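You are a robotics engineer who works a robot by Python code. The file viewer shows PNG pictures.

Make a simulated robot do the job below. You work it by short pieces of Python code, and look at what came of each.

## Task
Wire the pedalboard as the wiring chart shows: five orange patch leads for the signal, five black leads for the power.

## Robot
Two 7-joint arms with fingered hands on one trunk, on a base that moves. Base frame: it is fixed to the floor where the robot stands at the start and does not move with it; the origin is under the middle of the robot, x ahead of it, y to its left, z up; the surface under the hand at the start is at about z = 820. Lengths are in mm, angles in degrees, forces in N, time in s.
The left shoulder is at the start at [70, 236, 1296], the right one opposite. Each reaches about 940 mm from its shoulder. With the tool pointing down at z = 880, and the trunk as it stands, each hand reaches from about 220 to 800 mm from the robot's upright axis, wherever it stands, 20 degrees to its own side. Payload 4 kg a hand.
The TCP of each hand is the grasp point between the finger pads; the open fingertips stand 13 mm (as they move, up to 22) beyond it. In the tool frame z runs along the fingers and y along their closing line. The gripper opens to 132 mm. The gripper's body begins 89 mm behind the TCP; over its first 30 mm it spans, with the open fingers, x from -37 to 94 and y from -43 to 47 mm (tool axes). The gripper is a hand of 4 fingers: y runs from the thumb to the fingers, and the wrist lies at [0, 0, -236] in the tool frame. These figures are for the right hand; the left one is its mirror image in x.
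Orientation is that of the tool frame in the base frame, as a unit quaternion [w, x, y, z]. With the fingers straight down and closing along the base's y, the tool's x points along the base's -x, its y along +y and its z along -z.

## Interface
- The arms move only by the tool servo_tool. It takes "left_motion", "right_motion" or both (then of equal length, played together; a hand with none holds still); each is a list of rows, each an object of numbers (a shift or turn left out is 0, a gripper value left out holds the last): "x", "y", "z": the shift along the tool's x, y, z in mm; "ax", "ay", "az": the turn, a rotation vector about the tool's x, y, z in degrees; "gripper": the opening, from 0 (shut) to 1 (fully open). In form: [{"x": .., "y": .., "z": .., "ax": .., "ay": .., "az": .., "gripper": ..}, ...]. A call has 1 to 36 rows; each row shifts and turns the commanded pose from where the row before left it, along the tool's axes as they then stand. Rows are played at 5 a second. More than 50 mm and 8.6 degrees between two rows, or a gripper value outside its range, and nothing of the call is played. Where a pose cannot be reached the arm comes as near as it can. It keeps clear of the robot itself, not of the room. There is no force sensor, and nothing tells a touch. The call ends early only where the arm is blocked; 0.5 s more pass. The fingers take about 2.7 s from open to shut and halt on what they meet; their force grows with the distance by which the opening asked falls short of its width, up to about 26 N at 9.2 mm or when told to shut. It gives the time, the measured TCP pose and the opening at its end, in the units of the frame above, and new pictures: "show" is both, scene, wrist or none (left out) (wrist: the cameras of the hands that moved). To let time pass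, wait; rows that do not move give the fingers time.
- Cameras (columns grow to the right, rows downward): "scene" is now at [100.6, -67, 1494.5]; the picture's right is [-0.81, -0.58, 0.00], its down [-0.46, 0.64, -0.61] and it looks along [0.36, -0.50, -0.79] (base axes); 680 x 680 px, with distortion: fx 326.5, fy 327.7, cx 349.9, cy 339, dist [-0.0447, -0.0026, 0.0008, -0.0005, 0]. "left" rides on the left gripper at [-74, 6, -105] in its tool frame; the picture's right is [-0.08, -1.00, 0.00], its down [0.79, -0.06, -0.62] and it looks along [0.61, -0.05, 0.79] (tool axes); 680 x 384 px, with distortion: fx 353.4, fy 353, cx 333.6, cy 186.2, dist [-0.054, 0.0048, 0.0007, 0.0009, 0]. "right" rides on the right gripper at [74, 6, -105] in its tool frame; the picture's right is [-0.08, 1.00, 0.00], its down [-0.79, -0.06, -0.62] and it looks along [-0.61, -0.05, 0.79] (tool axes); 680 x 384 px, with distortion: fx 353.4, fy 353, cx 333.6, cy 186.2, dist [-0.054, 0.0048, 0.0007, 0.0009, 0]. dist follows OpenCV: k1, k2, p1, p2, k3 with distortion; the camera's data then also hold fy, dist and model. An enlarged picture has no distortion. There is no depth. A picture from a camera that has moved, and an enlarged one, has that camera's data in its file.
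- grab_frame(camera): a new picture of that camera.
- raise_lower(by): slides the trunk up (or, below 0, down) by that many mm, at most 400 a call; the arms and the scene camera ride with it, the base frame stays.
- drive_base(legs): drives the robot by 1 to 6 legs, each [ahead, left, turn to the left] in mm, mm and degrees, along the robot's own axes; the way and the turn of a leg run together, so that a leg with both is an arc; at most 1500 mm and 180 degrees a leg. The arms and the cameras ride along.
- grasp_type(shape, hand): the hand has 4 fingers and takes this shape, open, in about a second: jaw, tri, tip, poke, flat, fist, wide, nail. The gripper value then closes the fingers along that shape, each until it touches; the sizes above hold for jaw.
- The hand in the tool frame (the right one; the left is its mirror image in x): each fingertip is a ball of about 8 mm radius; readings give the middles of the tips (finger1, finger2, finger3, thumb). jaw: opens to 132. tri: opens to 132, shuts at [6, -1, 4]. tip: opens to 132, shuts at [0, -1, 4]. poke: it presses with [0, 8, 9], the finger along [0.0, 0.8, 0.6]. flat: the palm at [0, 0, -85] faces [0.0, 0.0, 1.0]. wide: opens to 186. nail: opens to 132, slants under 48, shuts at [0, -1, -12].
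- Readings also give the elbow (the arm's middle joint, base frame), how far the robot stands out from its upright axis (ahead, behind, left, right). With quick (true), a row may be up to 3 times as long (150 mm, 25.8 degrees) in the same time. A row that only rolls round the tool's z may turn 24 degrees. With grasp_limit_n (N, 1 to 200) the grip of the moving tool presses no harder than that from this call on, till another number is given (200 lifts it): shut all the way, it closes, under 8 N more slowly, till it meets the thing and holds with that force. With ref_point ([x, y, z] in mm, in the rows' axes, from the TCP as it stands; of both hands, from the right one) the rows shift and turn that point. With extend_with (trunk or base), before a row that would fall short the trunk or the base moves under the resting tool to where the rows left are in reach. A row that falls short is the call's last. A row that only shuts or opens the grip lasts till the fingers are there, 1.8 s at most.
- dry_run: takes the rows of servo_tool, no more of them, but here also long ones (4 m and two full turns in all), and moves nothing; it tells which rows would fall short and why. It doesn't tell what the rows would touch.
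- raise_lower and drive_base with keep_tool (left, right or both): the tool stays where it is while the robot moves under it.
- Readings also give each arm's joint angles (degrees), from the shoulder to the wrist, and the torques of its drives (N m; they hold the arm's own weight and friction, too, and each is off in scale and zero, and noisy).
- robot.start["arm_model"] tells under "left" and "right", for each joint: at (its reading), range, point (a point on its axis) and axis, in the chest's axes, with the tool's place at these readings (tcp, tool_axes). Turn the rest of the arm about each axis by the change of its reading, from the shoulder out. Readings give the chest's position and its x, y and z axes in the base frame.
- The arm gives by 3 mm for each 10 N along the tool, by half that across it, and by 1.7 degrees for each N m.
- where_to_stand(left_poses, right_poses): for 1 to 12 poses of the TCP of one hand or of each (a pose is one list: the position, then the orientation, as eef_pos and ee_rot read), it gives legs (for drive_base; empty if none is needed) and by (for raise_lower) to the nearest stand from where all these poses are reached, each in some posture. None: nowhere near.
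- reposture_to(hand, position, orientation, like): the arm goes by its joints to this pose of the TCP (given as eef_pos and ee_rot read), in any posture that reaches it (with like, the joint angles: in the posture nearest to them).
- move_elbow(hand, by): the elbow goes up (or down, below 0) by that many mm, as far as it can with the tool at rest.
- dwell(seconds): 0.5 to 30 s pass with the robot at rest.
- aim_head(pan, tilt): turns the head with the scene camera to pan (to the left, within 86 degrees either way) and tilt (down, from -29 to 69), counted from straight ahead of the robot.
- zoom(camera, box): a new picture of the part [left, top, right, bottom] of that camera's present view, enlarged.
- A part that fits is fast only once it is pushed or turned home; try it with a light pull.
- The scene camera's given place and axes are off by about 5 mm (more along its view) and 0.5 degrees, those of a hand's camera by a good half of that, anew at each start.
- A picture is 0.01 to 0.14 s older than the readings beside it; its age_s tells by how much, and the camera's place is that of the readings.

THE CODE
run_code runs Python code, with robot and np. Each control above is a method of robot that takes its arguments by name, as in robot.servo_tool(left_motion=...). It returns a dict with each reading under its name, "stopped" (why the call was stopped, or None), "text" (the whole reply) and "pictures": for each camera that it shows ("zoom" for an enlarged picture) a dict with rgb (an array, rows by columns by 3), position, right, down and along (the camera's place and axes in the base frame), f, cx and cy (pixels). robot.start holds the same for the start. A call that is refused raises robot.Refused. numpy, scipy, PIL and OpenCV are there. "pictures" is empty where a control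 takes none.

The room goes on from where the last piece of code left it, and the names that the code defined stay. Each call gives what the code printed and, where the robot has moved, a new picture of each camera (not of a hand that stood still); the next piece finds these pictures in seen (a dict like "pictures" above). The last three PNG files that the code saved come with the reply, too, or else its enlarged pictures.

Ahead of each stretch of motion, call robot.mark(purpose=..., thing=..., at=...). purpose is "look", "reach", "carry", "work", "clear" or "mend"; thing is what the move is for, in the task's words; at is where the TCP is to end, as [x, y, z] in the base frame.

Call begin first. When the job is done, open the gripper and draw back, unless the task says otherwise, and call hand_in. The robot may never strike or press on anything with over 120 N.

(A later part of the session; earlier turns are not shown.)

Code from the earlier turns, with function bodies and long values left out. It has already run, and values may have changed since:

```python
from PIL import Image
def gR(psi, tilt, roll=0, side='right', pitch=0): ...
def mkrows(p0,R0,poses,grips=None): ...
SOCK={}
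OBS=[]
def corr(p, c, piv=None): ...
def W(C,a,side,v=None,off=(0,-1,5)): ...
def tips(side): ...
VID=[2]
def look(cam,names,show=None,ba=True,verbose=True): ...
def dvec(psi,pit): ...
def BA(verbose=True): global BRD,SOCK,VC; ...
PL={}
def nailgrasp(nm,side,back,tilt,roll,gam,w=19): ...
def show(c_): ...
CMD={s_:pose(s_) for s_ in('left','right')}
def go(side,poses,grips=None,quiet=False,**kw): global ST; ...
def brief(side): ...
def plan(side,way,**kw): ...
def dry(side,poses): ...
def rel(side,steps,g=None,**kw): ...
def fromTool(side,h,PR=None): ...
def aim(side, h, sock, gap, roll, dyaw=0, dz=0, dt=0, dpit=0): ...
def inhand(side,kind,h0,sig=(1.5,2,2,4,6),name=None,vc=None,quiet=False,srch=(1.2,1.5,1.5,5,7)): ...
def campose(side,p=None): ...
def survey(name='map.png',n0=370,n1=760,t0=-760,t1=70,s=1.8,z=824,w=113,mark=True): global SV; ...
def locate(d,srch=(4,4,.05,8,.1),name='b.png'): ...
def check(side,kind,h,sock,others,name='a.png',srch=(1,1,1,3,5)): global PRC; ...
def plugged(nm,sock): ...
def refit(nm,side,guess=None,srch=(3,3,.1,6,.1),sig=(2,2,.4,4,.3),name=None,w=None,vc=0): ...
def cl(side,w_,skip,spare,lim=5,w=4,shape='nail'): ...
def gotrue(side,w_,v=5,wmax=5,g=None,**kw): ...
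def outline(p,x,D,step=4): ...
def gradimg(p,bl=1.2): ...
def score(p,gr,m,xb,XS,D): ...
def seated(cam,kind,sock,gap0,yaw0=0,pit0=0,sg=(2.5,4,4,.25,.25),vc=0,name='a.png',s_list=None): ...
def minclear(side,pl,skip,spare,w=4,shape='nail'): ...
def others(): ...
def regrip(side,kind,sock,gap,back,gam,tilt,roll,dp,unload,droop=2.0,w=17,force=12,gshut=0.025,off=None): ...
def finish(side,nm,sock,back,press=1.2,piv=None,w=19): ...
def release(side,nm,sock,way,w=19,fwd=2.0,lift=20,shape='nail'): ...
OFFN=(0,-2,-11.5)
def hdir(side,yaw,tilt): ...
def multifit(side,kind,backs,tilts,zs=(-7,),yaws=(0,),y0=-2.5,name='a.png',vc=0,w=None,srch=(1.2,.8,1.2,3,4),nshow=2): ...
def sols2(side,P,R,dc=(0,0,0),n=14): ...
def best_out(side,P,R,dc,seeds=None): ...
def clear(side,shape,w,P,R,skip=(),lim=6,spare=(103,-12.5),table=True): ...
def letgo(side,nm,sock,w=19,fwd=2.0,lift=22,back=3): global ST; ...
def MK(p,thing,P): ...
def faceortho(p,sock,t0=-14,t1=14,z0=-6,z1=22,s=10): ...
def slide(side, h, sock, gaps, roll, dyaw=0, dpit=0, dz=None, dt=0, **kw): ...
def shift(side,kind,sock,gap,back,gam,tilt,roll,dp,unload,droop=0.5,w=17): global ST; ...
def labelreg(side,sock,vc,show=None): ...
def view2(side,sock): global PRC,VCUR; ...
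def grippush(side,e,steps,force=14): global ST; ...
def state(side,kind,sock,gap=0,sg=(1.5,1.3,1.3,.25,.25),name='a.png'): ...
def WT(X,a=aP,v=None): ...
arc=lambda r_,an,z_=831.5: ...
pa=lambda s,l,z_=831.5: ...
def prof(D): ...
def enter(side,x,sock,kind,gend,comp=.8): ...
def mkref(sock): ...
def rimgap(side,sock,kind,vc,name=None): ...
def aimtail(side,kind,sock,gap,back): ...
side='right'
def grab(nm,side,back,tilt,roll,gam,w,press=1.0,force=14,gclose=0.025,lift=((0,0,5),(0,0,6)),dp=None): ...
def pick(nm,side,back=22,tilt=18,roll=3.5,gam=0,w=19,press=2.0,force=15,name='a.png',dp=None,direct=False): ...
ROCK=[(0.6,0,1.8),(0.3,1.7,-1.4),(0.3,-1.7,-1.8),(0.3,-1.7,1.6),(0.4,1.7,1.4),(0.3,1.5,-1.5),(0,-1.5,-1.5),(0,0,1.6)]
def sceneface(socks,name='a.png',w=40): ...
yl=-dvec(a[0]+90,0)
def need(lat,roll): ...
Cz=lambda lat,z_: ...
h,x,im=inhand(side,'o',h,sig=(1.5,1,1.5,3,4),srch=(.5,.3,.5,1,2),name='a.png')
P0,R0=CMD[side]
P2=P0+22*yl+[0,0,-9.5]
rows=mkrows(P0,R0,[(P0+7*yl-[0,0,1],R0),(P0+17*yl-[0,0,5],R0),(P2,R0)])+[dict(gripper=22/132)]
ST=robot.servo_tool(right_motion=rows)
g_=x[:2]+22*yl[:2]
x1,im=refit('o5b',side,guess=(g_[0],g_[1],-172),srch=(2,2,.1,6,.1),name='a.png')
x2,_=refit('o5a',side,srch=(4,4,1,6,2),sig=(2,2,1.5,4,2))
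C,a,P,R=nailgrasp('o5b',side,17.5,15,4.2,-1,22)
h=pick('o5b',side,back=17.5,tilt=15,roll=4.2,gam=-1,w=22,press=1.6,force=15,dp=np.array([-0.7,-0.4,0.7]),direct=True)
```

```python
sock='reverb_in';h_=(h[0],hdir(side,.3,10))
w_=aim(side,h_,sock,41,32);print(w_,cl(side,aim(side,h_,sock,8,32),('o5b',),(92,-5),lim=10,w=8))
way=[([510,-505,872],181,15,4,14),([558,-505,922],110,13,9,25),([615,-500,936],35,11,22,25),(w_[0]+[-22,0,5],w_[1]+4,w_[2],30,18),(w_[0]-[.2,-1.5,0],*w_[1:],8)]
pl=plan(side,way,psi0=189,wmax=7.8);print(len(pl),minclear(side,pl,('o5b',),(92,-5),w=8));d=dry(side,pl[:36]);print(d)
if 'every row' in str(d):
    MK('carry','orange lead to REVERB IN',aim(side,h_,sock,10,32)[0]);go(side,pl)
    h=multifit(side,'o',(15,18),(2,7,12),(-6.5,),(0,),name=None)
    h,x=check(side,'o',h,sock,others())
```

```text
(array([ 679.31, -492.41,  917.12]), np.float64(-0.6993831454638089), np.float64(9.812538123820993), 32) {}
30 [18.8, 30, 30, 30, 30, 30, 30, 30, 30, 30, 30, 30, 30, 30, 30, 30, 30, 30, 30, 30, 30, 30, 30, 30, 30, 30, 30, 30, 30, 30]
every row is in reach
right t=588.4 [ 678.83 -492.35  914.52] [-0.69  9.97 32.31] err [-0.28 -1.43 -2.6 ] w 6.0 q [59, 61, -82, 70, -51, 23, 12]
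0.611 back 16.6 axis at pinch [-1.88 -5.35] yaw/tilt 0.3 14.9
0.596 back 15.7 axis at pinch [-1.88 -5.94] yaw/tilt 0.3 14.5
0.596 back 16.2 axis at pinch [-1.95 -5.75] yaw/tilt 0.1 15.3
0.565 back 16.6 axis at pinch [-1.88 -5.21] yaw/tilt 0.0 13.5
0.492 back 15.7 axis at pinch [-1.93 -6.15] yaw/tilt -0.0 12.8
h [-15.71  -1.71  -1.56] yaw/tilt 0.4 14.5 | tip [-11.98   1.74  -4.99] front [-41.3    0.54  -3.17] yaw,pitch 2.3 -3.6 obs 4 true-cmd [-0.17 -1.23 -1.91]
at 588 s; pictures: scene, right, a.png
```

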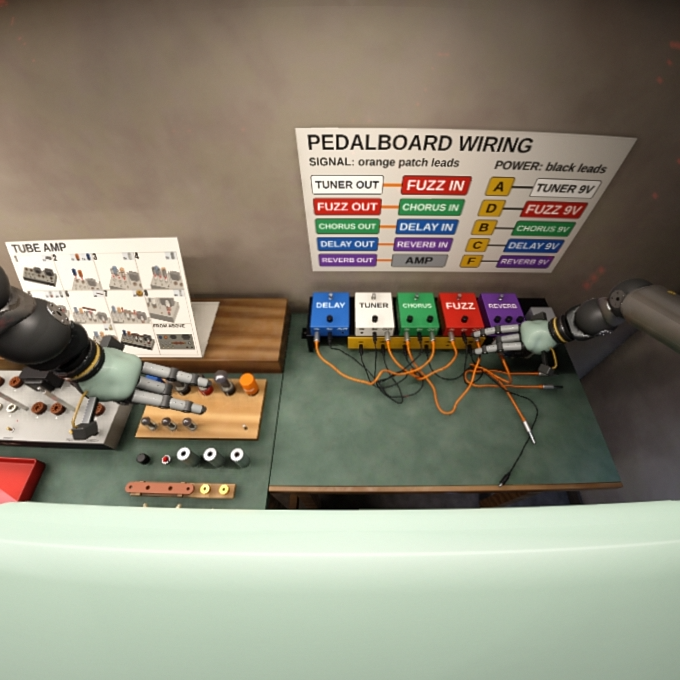

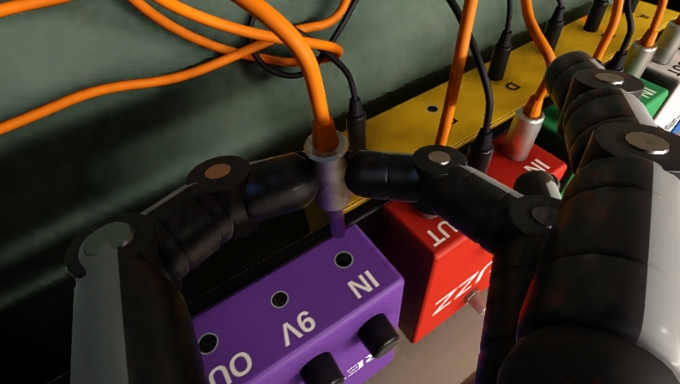

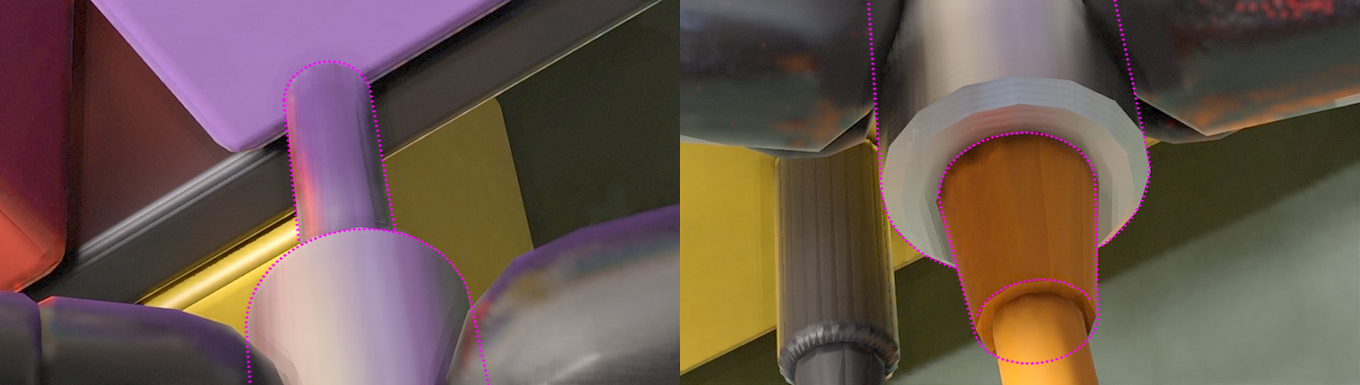

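```python
MK('work','orange plug into REVERB IN',aim(side,h,sock,10,32)[0])
gotrue(side,aim(side,h,sock,32.5,32),v=4,wmax=4)
h,x=check(side,'o',h,sock,others(),srch=(.4,.3,.4,1,1));tq0=np.array(ST[side+'_joint torques']);view2(side,sock)
x=fromTool(side,h,PRC);print('tip',x[:3]+29.4*dvec(x[3],x[4])-SOCK[sock],x[3:])
```

```text
right t=589.2 [ 688.74 -493.41  919.25] [-0.75 13.99 31.95] err [ 0.46 -2.5  -0.08] w 6.0 q [57, 63, -80, 73, -47, 20, 14]
h [-15.7   -1.74  -1.46] yaw/tilt 0.3 14.7 | tip [-3.35 -0.65  0.75] front [-32.75  -0.77   0.99] yaw,pitch 0.2 -0.5 obs 4 true-cmd [-0.45 -2.09 -0.74]
obs 3 label 0.98 (-0.3, -0.4) true-cmd [-0.4  -1.95 -0.58]
tip [-3.32 -0.48  0.92] [-0.1  -0.45]
at 589 s; pictures: scene, right, a.png
```

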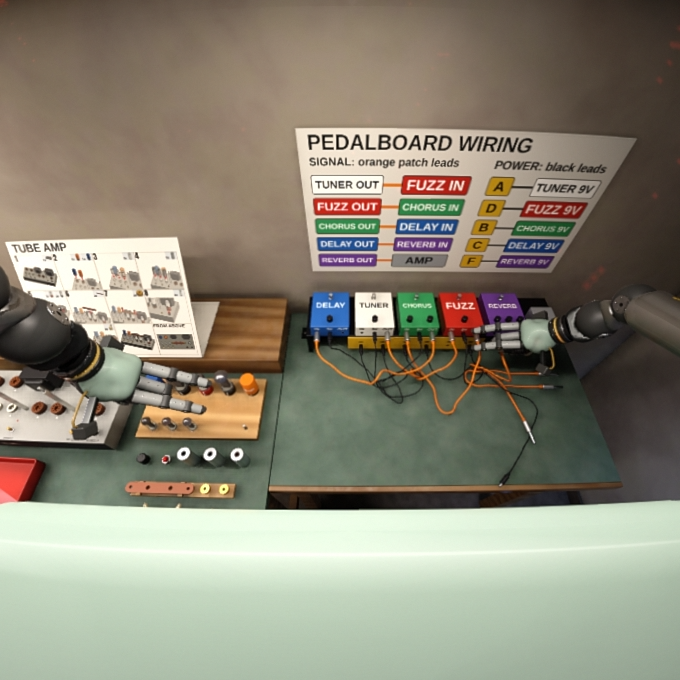

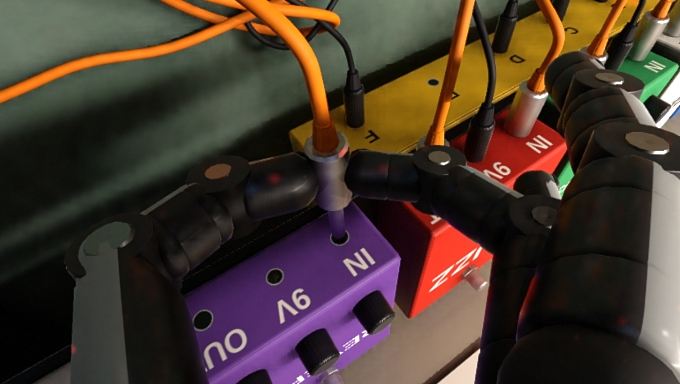

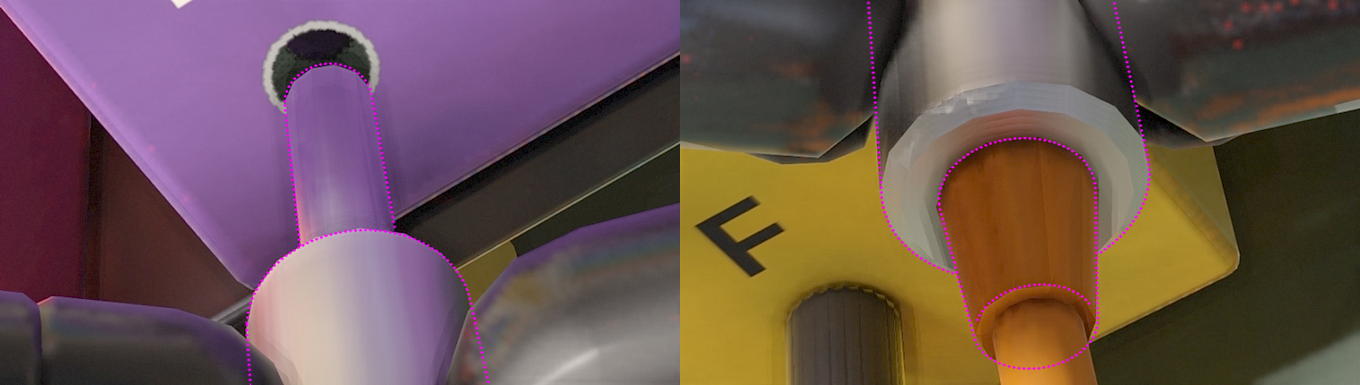

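```python
enter(side,x,sock,'o',9.5,comp=1.2)
x,y,im=state(side,'o',sock,12,sg=(2.5,1.5,1.5,.25,.25))
```

```text
right t=590.9 [ 708.68 -492.59  917.56] [-0.88 13.77 31.99] err [-2.83 -2.11 -1.96] w 6.0 q [59, 59, -81, 67, -48, 22, 13]
push [ 3.71 -0.43  1.09  0.32  0.65 -0.01  0.02]
obs 2 label 0.96 (0.3, -2.1) true-cmd [-1.74 -1.2  -3.63]
pinch [-28.45  -2.48   2.9 ]
reverb_in gap 14.05 yaw -1.2 pitch 2.1 off [ 0.15 -0.09] score 0.21
at 591 s; pictures: scene, right, a.png
```

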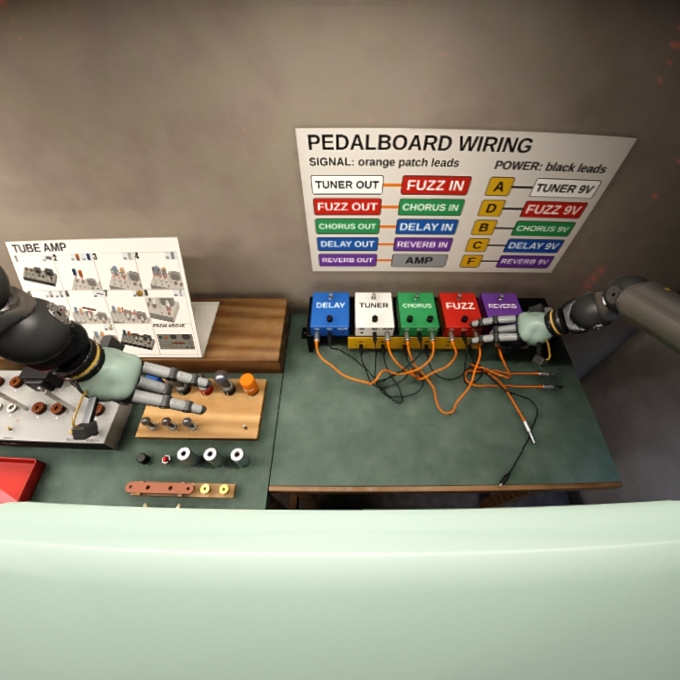

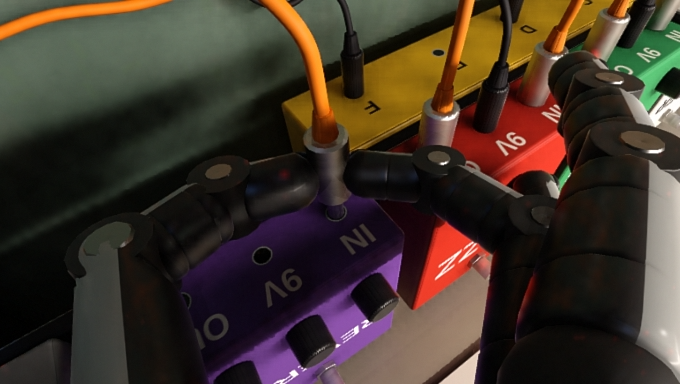

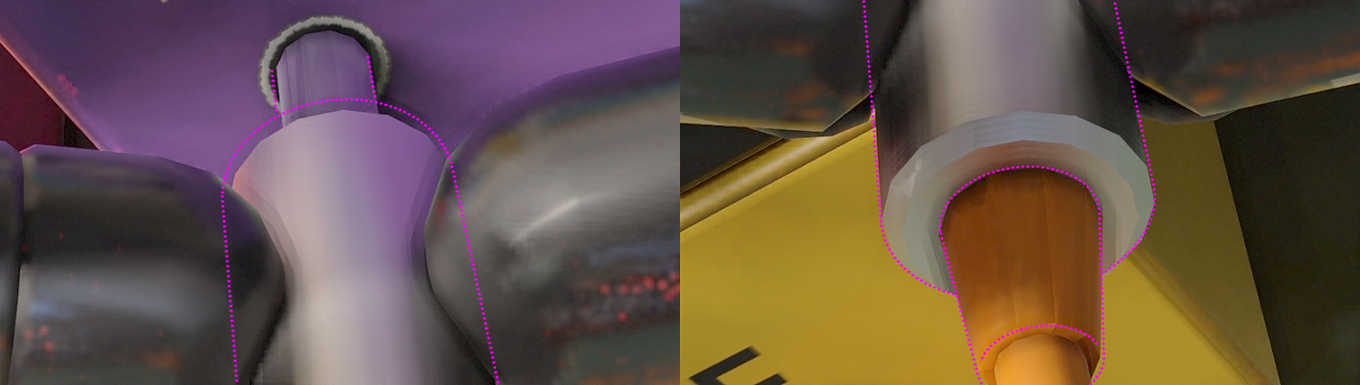

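```python
def view2(side,sock):
    global PRC,VCUR
    v=look(side,[s for s in others() if s!=sock],verbose=False);n=sum(o[1]==v for o in OBS);VCUR=VC.get((side,v),np.zeros(6))
    vc,mx,d=labelreg(side,sock,VCUR)
    if mx>.85 and np.hypot(*d)>=.8 and n>0:
        OBS[:]=[o for o in OBS if not(o[0]==side and o[1]==v)];VC.pop((side,v),None);BA(False);n=0;vc,mx,d=labelreg(side,sock,np.zeros(6))
    if mx>.6 and (n<2 or np.hypot(*d)<.8):VCUR=vc if n<2 else (vc+VCUR)/2
    PRC=campose(side,corr(robot.grab_frame(camera=side)['pictures'][side],VCUR));print('obs',n,'label %.2f'%mx,d,'true-cmd',PRC[0]-CMD[side][0]);return PRC[0]-CMD[side][0]
x,y,im=state(side,'o',sock,12.5,sg=(2,1.5,1.5,.25,.25))
```

```text
obs 2 label 0.97 (-0.3, -0.4) true-cmd [-2.26 -2.02 -1.52]
pinch [-28.94  -3.26   5.08]
reverb_in gap 13.41 yaw -0.7 pitch 1.0 off [0.12 0.09] score 0.28
at 591 s; pictures: a.png
```

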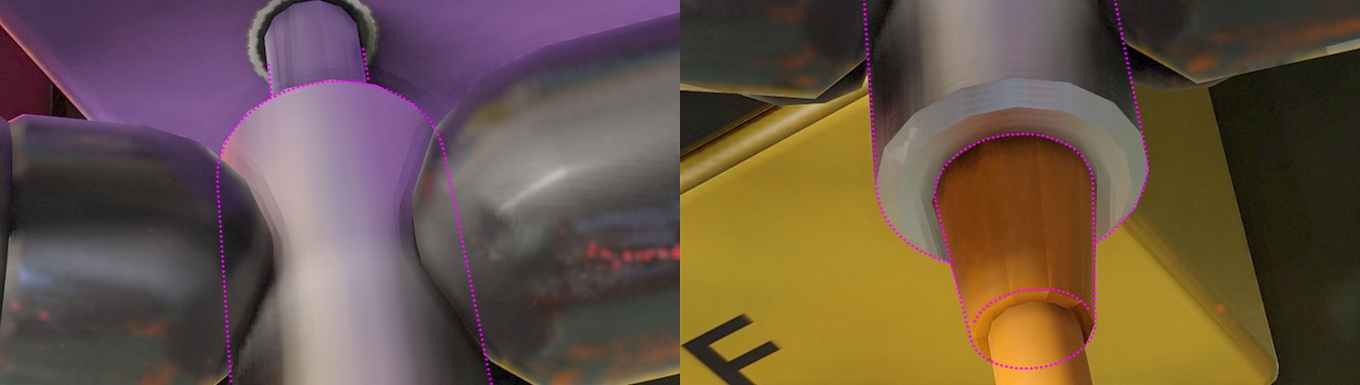

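```python
vbad=VID[0]-1;print([o[2] for o in OBS if o[0]==side and o[1]==vbad])
OBS[:]=[o for o in OBS if not(o[0]==side and o[1]==vbad)];VC.pop((side,vbad),None);BA(False)
x,y,e=shift(side,'o',sock,13.4,34.5,0,12,32,np.array([-0.2,-1.8,-0.7]),(-2.0,0,-.4),w=19)
x,y,e=aimtail(side,'o',sock,y[0],34.5)
```

```text
['reverb_9v', 'E']
right t=593.5 [ 689.49 -488.13  914.18] [-0.43 12.44 32.14] err [-0.63 -1.06  1.12] w 19.3 q [58, 60, -81, 70, -49, 22, 13]
obs 3 true-cmd [-0.01 -1.69  0.16]
reverb_in gap 13.48 yaw -1.3 pitch 1.2 off [ 0.26 -0.08] score 0.47
pinch [-47.75   0.38   0.31] tail - pinch [-0.2   1.29 -1.43]
obs 3 label 0.98 (-0.3, -0.4) true-cmd [-0.2  -1.49  0.45]
reverb_in gap 13.22 yaw -1.6 pitch 1.5 off [0.4  0.07] score 0.46
pinch [-47.93   0.59   0.6 ] tail - pinch [ 0.25  1.46 -1.81] in tool [0.26 0.28 2.31]
at 594 s; pictures: scene, right, a.png
```

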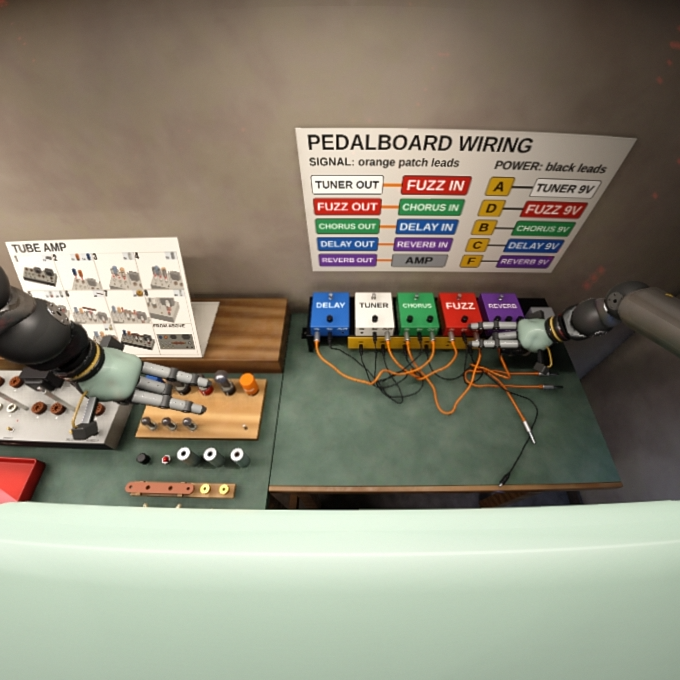

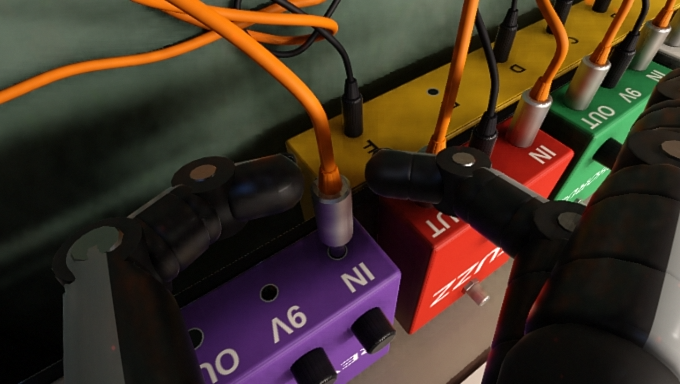

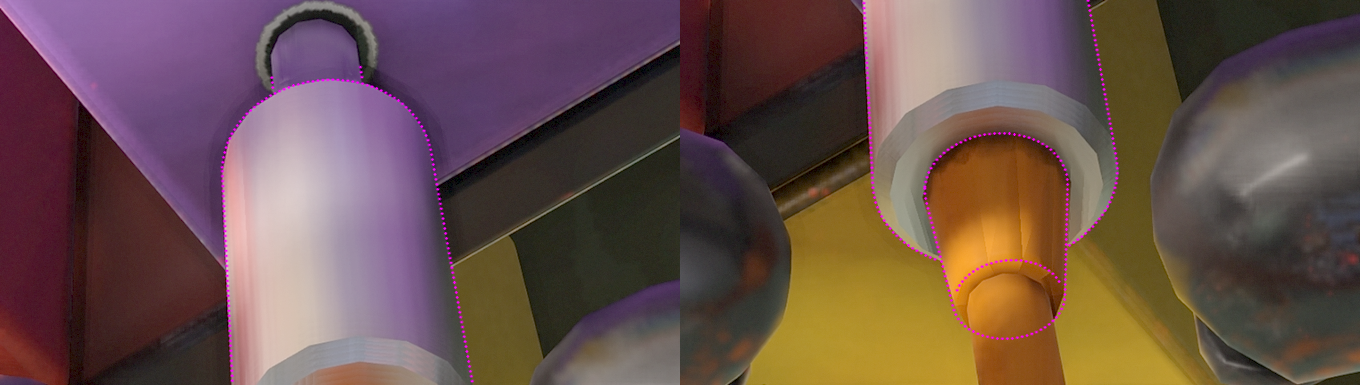

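```python
tq0=np.array(ST[side+'_joint torques'])
grippush(side,np.array([0,1.4,-1.6])-1.3*PRC[1][:,2],[(3.6,-1.0,1.0),(4.9,-.4,.5),(4.9,0,.6),(3.6,0,1.0),(3.1,0,1.1)]+ROCK,force=13)
x,y,im=state(side,'o',sock,-.8,sg=(1,1,1,.25,.25));b0=rimgap(side,sock,'o',VCUR);Image.fromarray(b0).resize((560,600)).save('b.png')
```

```text
right t=597.8 [ 703.88 -490.37  913.08] [-0.7  11.86 32.14] err [-8.26 -2.63 -3.87] w 3.1 q [59, 57, -82, 64, -51, 23, 11]
push [ 8.94 -1.13  5.07 -0.87  3.59 -0.3   0.02]
obs 2 label 0.83 (-0.3, -0.3) true-cmd [-7.4  -1.92 -4.15]
pinch [-33.02  -0.49  -0.09]
reverb_in gap -1.18 yaw -0.2 pitch -0.0 off [0.11 0.08] score 0.23
at 598 s; pictures: scene, right, a.png, b.png
```

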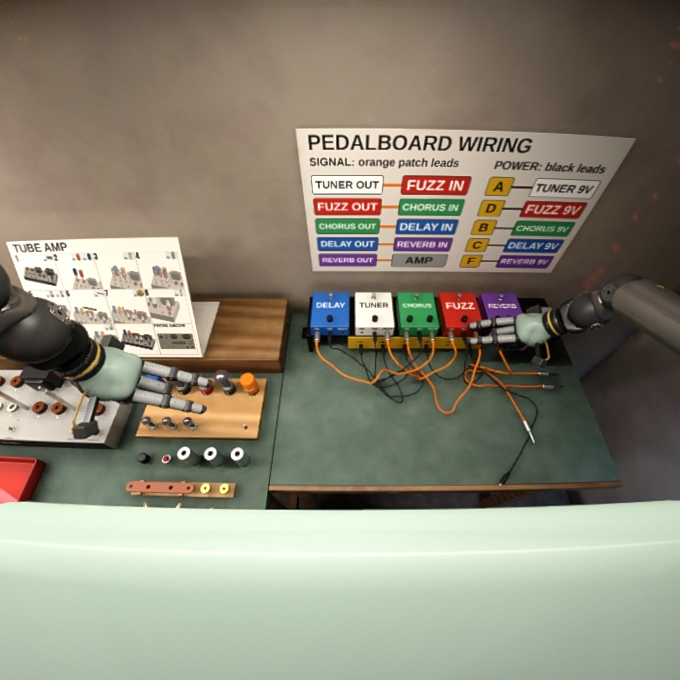

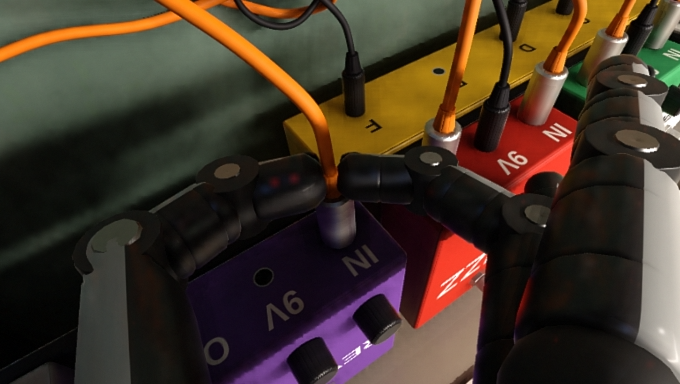

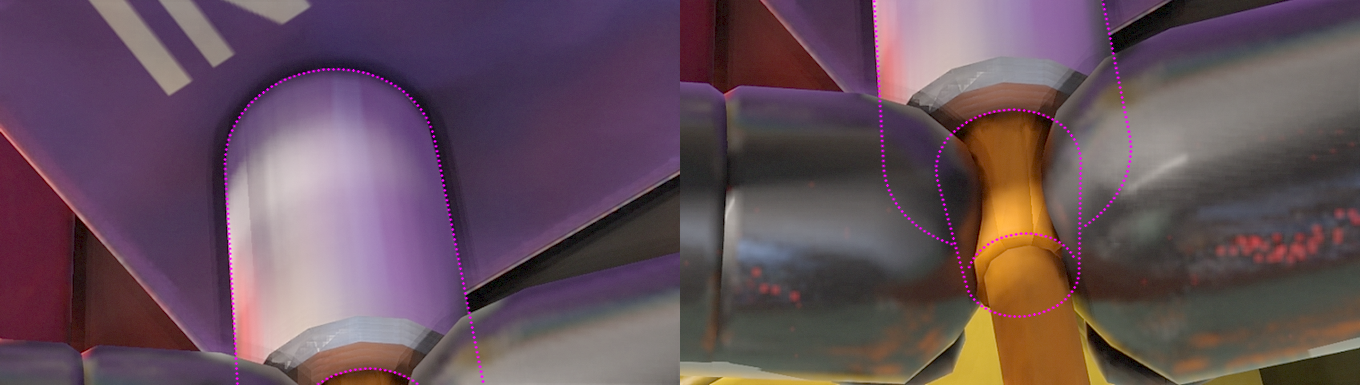

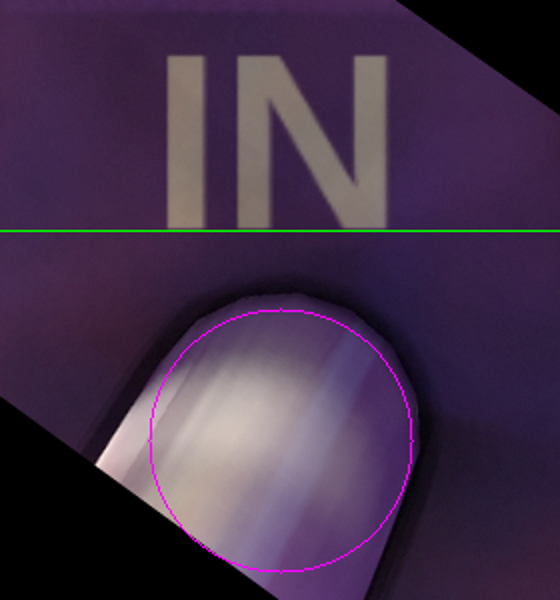

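```python
rel(side,[(-4.5,0.2,-2.0),(-4.1,0.2,-1.8)]);print('pull',np.array(ST[side+'_joint torques'])-tq0)
x,y,im=state(side,'o',sock,-1,sg=(1,1,1,.25,.25),name=None)
b1=rimgap(side,sock,'o',VCUR);Image.fromarray(np.hstack([b0,b1])).resize((1120,600)).save('b.png')
if y[0]<-.7:
    letgo(side,'o5b',sock,w=19,fwd=1.0)
    survey('map.png',370,760,-760,-260,2.6,mark=False)
```

```text
right t=598.7 [ 703.94 -489.24  913.78] [-0.37 12.4  32.21] err [ 0.41 -1.91  0.63] w 2.6 q [60, 58, -84, 66, -48, 24, 13]
pull [ 0.58 -1.54 -0.6   0.94 -0.45  0.35 -0.04]
obs 2 label 0.84 (-0.3, -0.3) true-cmd [ 0.3  -1.72 -0.44]
pinch [-33.96   0.1   -0.23]
reverb_in gap -0.92 yaw -0.5 pitch 0.0 off [ 0.26 -0.01] score 0.24
right t=600.7 [ 695.8  -501.32  932.32] [-0.49 12.2  32.25] err [-1.1  -2.61  0.93] w 20.0 q [61, 61, -83, 68, -51, 24, 12]
at 601 s; pictures: scene, right, b.png, map.png
```

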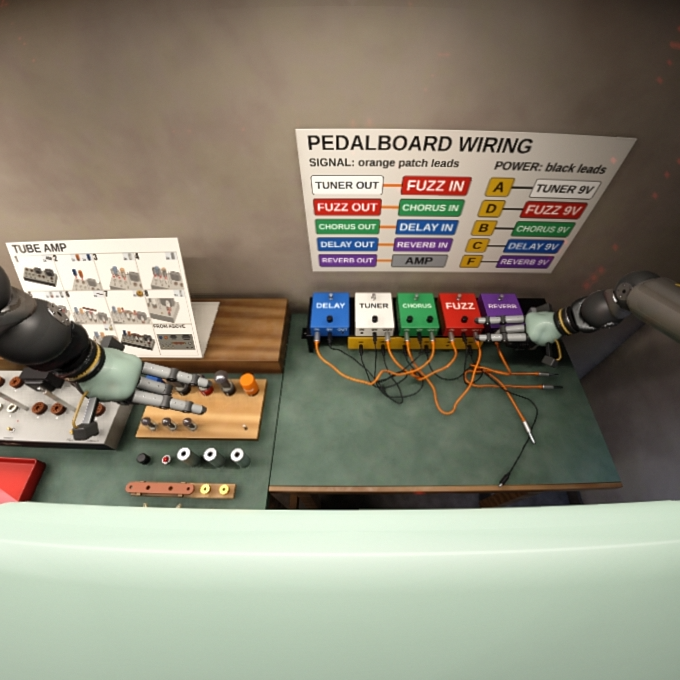

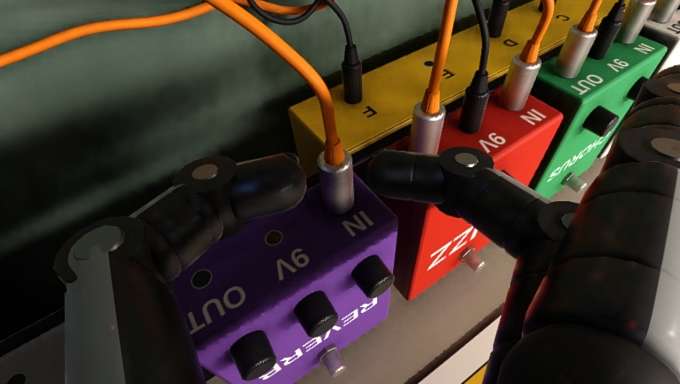

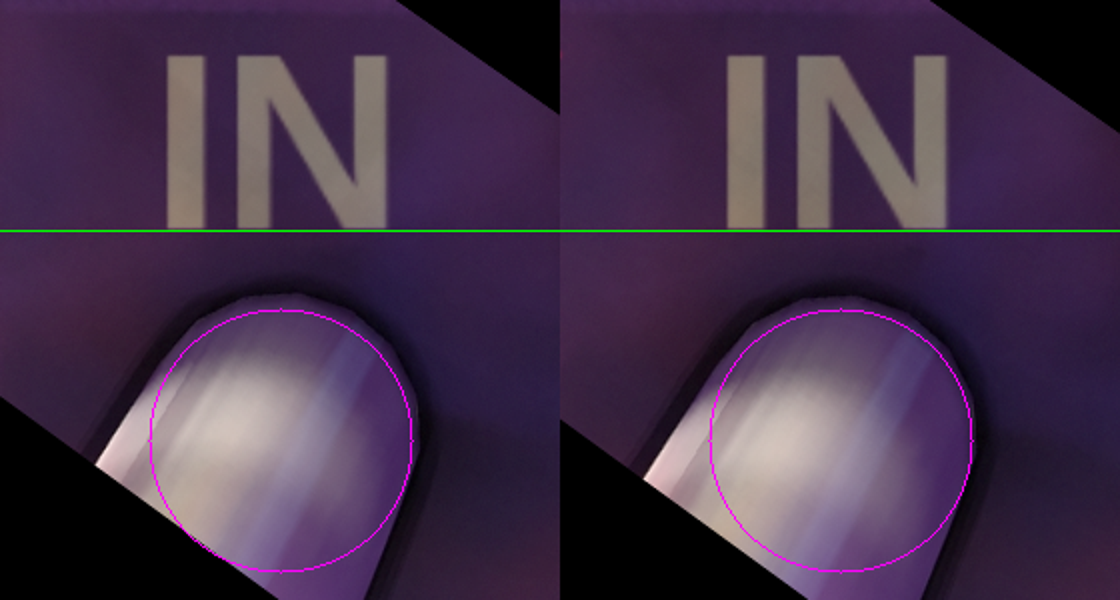

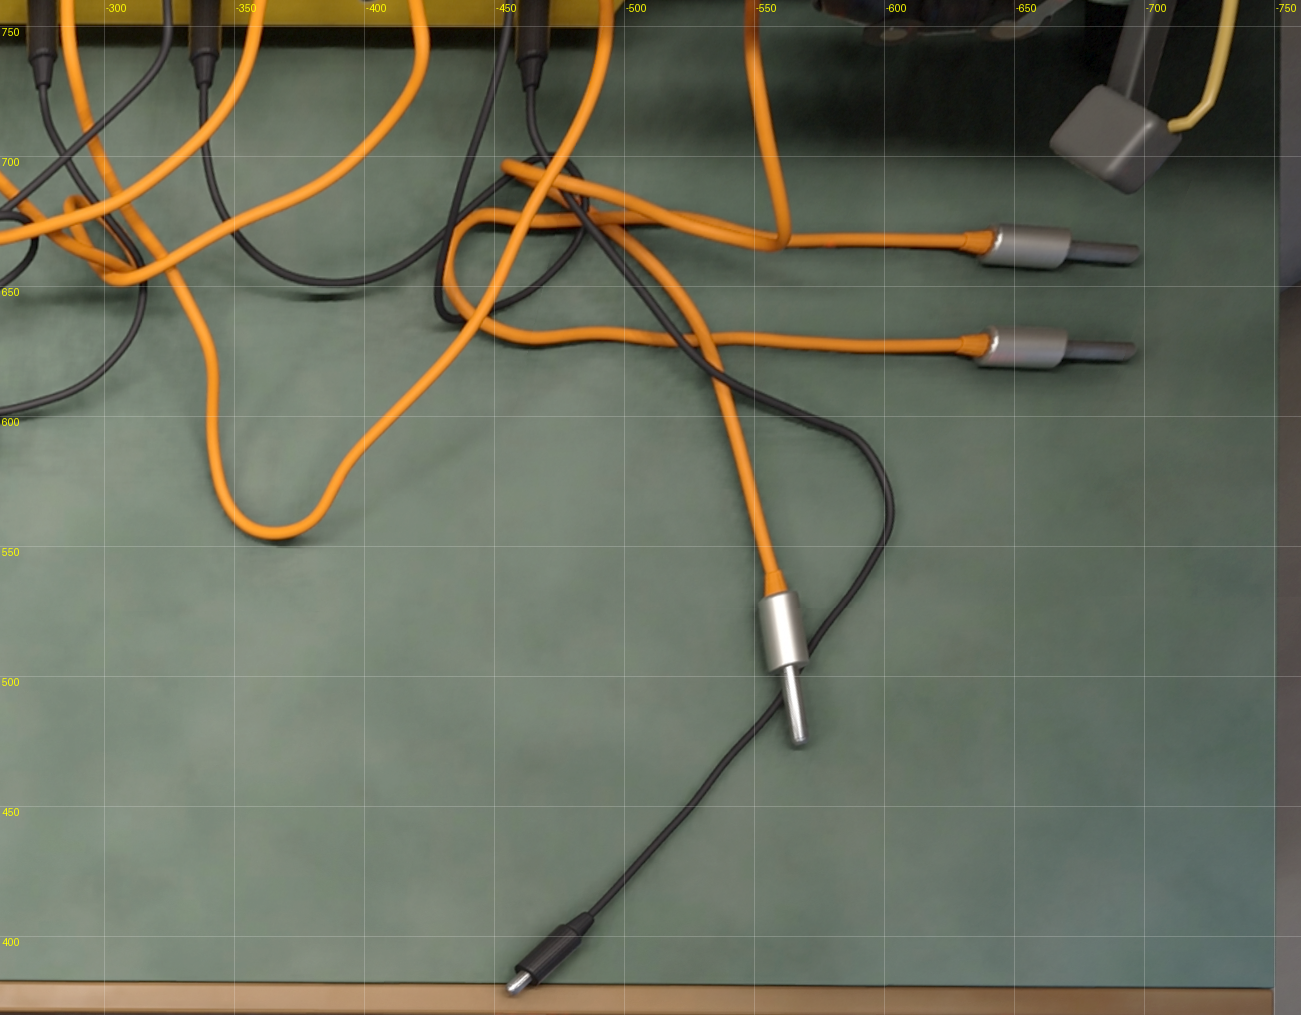

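```python
locate({'k5b':(386,-462,134),'o5a':(503,-563,-173),'o4a':None,'o4b':None})
for s,bk in (('reverb_9v',28),('reverb_out',16),('amp',16),('delay_out',16)):
  for tl in (-8,0,10):
    d_=hdir(side,0,tl);w_=aim(side,(np.array([0,-2,-5.])+bk*d_,d_),s,0 if bk>20 else 9,32);o=best_out(side,w_[0],gR(*w_[1:4],side),(0,0,0))
    print(s,tl,cl(side,w_,(),(88,-2),lim=6,w=5),None if o is None or o[1] is None else (round(o[0]),np.round(o[1]).tolist()))
for tl in (15,20,26):
    C,a,P,R=nailgrasp('k5b',side,27,tl,3.5,0,20);print(tl,C,show(clear(side,'nail',20,P,R,skip=('k5b',),lim=8)),best_out(side,P,R,(0,0,0)))
```

```text
k5b [ 384.43 -461.43  825.61  133.43   -0.08] (73, 0.46) 0.76
o5a [ 502.34 -561.86  826.98 -169.87    0.01] (104, 0.7) 0.71
o4a [ 663.13 -665.51  827.03  -94.38   -0.14] (89, 0.46) 0.83
o4b [ 624.99 -664.12  826.96  -92.19   -0.03] (92, 0.29) 0.82
reverb_9v -8 {} (7, [74.0, 29.0, -140.0, 20.0, -39.0, 77.0, 20.0])
reverb_9v 0 {} (23, [78.0, 42.0, -124.0, 41.0, -44.0, 55.0, 15.0])
reverb_9v 10 {} (34, [68.0, 54.0, -95.0, 54.0, -50.0, 34.0, 9.0])
reverb_out -8 {} (1, [68.0, 30.0, -146.0, 10.0, -11.0, 85.0, 42.0])
reverb_out 0 {} (17, [75.0, 38.0, -130.0, 28.0, -42.0, 65.0, 14.0])
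reverb_out 10 {} (32, [69.0, 51.0, -99.0, 44.0, -52.0, 40.0, 4.0])
amp -8 {} (-1, [0.0, 0.0, 0.0, 0.0, 0.0, 0.0, 0.0])
amp 0 {} (-1, [0.0, 0.0, 0.0, 0.0, 0.0, 0.0, 0.0])
amp 10 {} (22, [71.0, 44.0, -124.0, 24.0, -33.0, 65.0, 15.0])
delay_out -8 {'tprox/k2b': 1.6, 'tmid/k2b': 2.1} (34, [77.0, 11.0, -112.0, 54.0, -43.0, 31.0, 51.0])
delay_out 0 {'tprox/k2b': 1.7, 'tmid/k2b': 2.2} (38, [76.0, 17.0, -109.0, 67.0, -38.0, 17.0, 54.0])
delay_out 10 {'tprox/k2b': 3.8, 'tmid/k2b': 4.3} (40, [63.0, 24.0, -87.0, 76.0, -44.0, -6.0, 44.0])
15 [ 403.   -481.04  830.16] {'ftip/mat': 3.2, 'rear/mat': 3.8, 'fdist/mat': 7.2} (np.float64(32.4830860404941), array([  60.9 ,   68.  , -110.71,  102.91,  -51.52,   -6.12, -102.85]))
20 [ 403.   -481.04  830.19] {'rear/mat': 1.9, 'ftip/mat': 3.2, 'fdist/mat': 7.1} (np.float64(31.01471165367179), array([  60.87,   66.93, -110.25,   98.78,  -52.99,    1.01, -105.  ]))
26 [ 403.   -481.04  830.24] {'rear/mat': -0.3, 'ftip/mat': 3.3, 'fdist/mat': 7.1} (np.float64(29.095239184788696), array([  60.8 ,   65.05, -110.15,   93.21,  -54.9 ,    9.5 , -107.89]))
at 601 s; pictures: b.png
```

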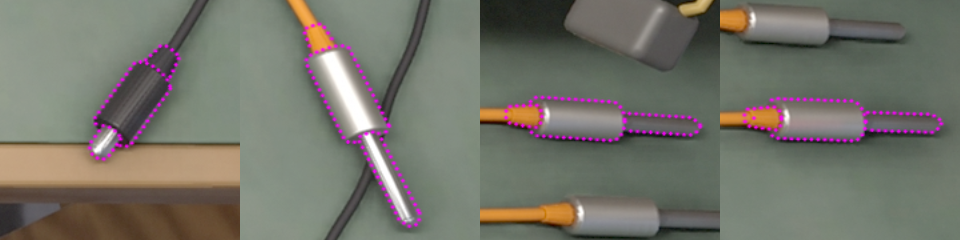

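```python
C,a,P,R=nailgrasp('k5b',side,27,24,3.5,0,20)
way=[([665,-512,960],8,13,28,18),([530,-520,940],70,19,12,35),W(C+[14,-6,54],(a[0]-10,a[1],a[2]),side,28,OFFN),W(C+[0,0,34],a,side,12,OFFN)]
pl=plan(side,way,psi0=0,wmax=7.4);print(len(pl),minclear(side,pl,(),(103,-12.5),w=20));d=dry(side,pl+plan(side,[W(C,a,side,12,OFFN)],start=pl[-1],psi0=a[0]));print(d)
if 'every row' in str(d):
    MK('reach','free plug of the black lead from F',P);go(side,pl,[None,None]+[20/132]*(len(pl)-2))
    x1,im=refit('k5b',side,name='a.png')
```

```text
22 [22.2, 30, 30, 30, 30, 30, 30, 30, 30, 30, 30, 30, 30, 30, 30, 30, 30, 30, 30, 30, 30, 28.4]
every row is in reach
right t=605.5 [ 396.96 -480.87  852.71] [133.17  24.66   3.36] err [-0.9  -1.41 -1.15] w 20.3 q [61, 70, -105, 100, -59, 6, -106]
k5b [ 383.67 -461.1   825.48  133.16    0.76] moved [-0.76  0.33 -0.13 -0.27  0.83] (233, 0.47) 0.68
at 605 s; pictures: scene, right, a.png
```

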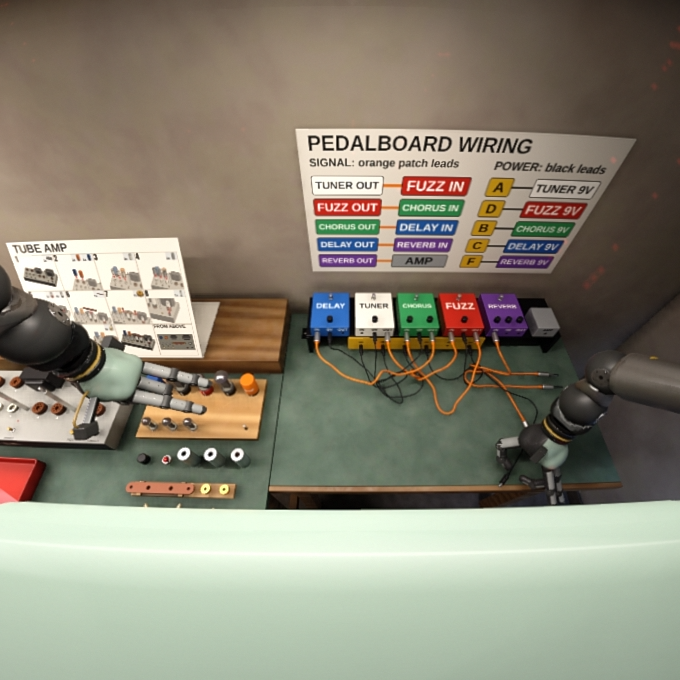

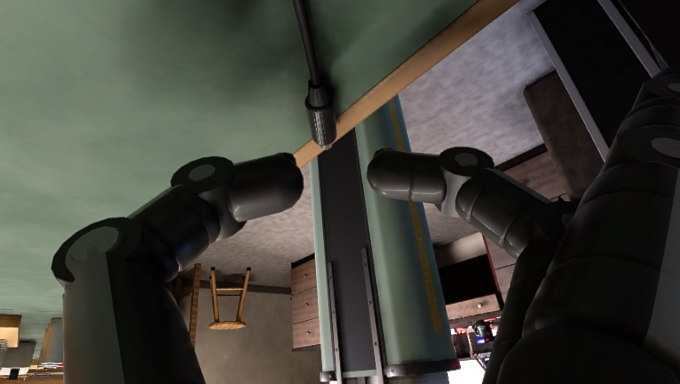

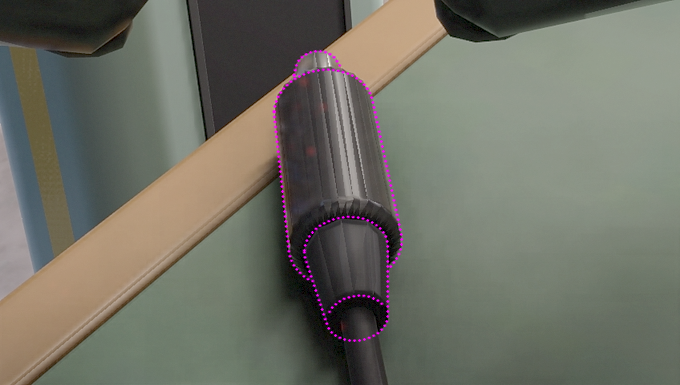

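```python
PL['k5b']=x1
h=pick('k5b',side,back=27,tilt=24,roll=3.5,gam=0,w=20,press=2.0,force=14,dp=np.array([-0.6,-0.9,-0.5]))
```

```text
right t=607.3 [ 398.35 -477.15  819.97] [133.18  24.22   3.18] err [0.73 1.13 1.75] w 20.4 q [58, 67, -106, 96, -55, 6, -108]
right t=608.6 [ 398.1  -476.67  819.48] [133.14  24.12   3.12] err [0.48 1.61 1.26] w 6.5 q [58, 66, -106, 96, -55, 6, -107]
right t=610.7 [ 397.57 -479.36  834.45] [133.1   24.21   3.38] err [-0.05 -1.08 -0.77] w 3.2 q [59, 68, -105, 98, -57, 5, -107]
0.410 back 29.6 axis at pinch [-2.59 -2.31] yaw/tilt 0.2 21.9
0.405 back 26.9 axis at pinch [-2.35 -4.66] yaw/tilt -0.1 22.9
0.404 back 28.0 axis at pinch [-2.61 -3.59] yaw/tilt 0.4 22.3
0.403 back 28.2 axis at pinch [-2.6 -3.5] yaw/tilt 0.6 22.5
0.403 back 28.7 axis at pinch [-2.72 -2.97] yaw/tilt 0.6 22.1
in hand [-24.95  -2.46   6.1 ] yaw/tilt -0.1 23.0 world [ 382.31 -459.05  838.96  132.94    1.19] (175, 0.83) score 0.35
at 611 s; pictures: scene, right, a.png
```

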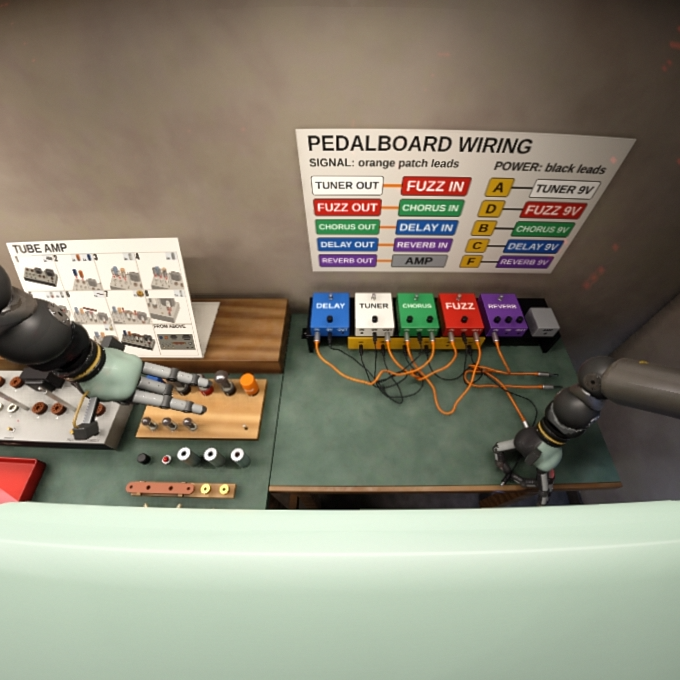

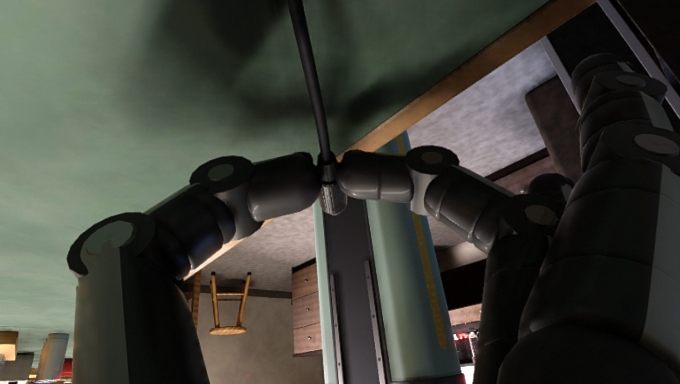

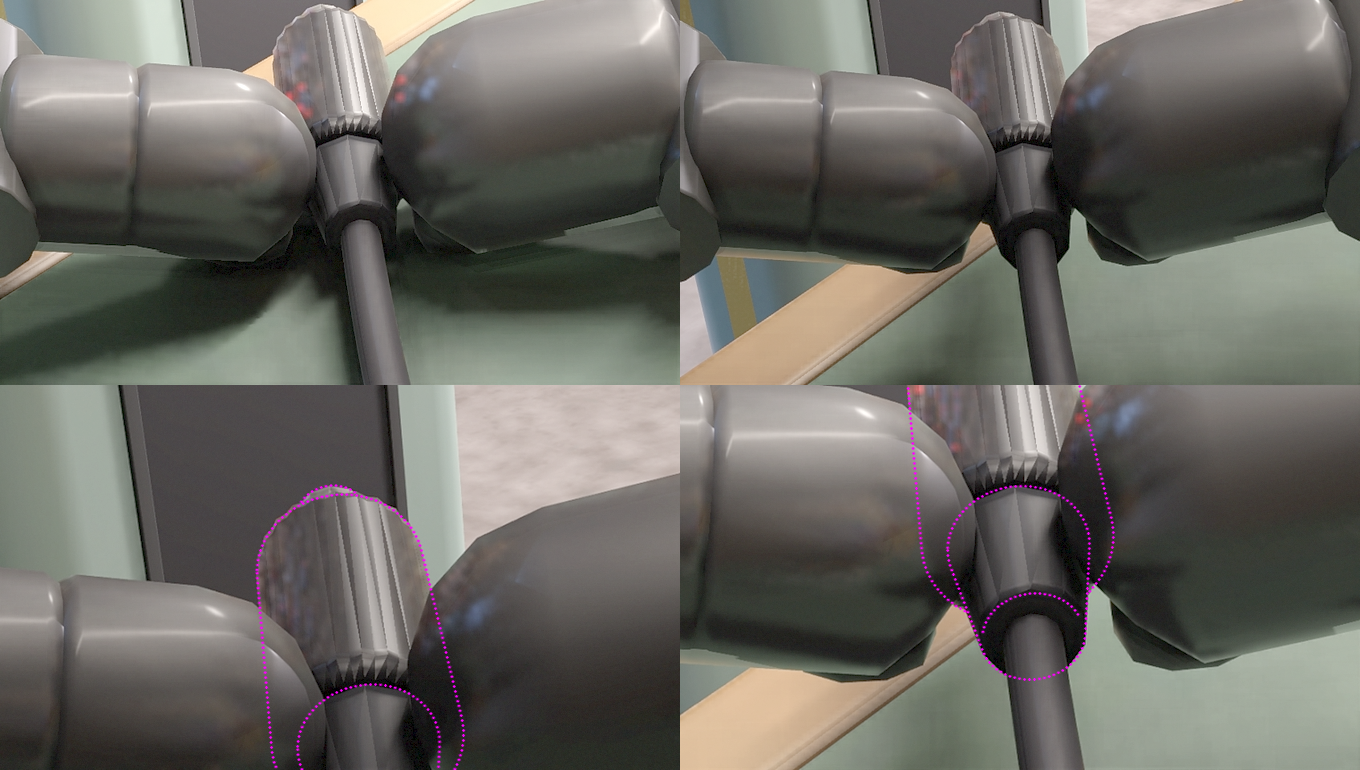

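```python
sock='reverb_9v';d_=hdir(side,0,14);h_=(np.array([0,-2.3,-4.])+28*d_,d_)
w_=aim(side,h_,sock,24,32);print(w_,cl(side,aim(side,h_,sock,-1,32),('k5b',),(82,2),lim=10,w=2))
way=[([378,-550,846],136,24,4,22),([385,-625,856],128,23,5,25),([480,-628,915],85,20,12,30),([595,-575,934],28,16,24,28),(w_[0]+[-28,-4,5],w_[1]+5,w_[2],30,18),(w_[0]-[-.2,-1.8,-.5],*w_[1:],8)]
pl=plan(side,way,psi0=133,wmax=7.6);print(len(pl),minclear(side,pl,('k5b',),(82,2),w=2));d=dry(side,pl[:36]);print(d)
if 'every row' in str(d):
    MK('carry','black lead from F to REVERB 9V',aim(side,h_,sock,0,32)[0]);go(side,pl)
    h=multifit(side,'k',(27,30),(-4,5,14,22),(-4,),(0,),name=None)
    h,x=check(side,'k',h,sock,others(),srch=(.7,.5,.7,2,2))
```

```text
(array([ 684.11, -525.57,  919.02]), np.float64(-0.35421251744877436), np.float64(14.00000001557608), 32) {}
29 [2.9, 6.2, 9.5, 12.9, 15.8, 18.5, 23.7, 30, 30, 30, 30, 30, 30, 30, 30, 30, 30, 30, 30, 30, 30, 30, 30, 30, 30, 30, 30, 24.9, 22.0]
every row is in reach
right t=617.0 [ 683.69 -526.13  919.06] [-0.41 14.27 32.09] err [-0.62 -2.36 -0.46] w 2.7 q [56, 63, -79, 68, -49, 24, 9]
0.404 back 26.8 axis at pinch [-2.39 -4.34] yaw/tilt -0.4 23.0
0.392 back 28.3 axis at pinch [-2.48 -3.07] yaw/tilt -0.4 22.3
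0.389 back 27.5 axis at pinch [-2.42 -3.77] yaw/tilt -0.3 22.8
0.380 back 28.7 axis at pinch [-2.48 -2.63] yaw/tilt -0.2 21.2
0.217 back 28.8 axis at pinch [-2.06 -4.85] yaw/tilt 3.9 7.4
h [-23.58  -2.48   4.94] yaw/tilt -0.4 23.8 | tip [-18.85   1.89  -4.67] front [-27.91   1.14  -3.33] yaw,pitch 4.7 -8.4 obs 3 true-cmd [-1.14 -2.   -1.27]
at 617 s; pictures: scene, right, a.png
```

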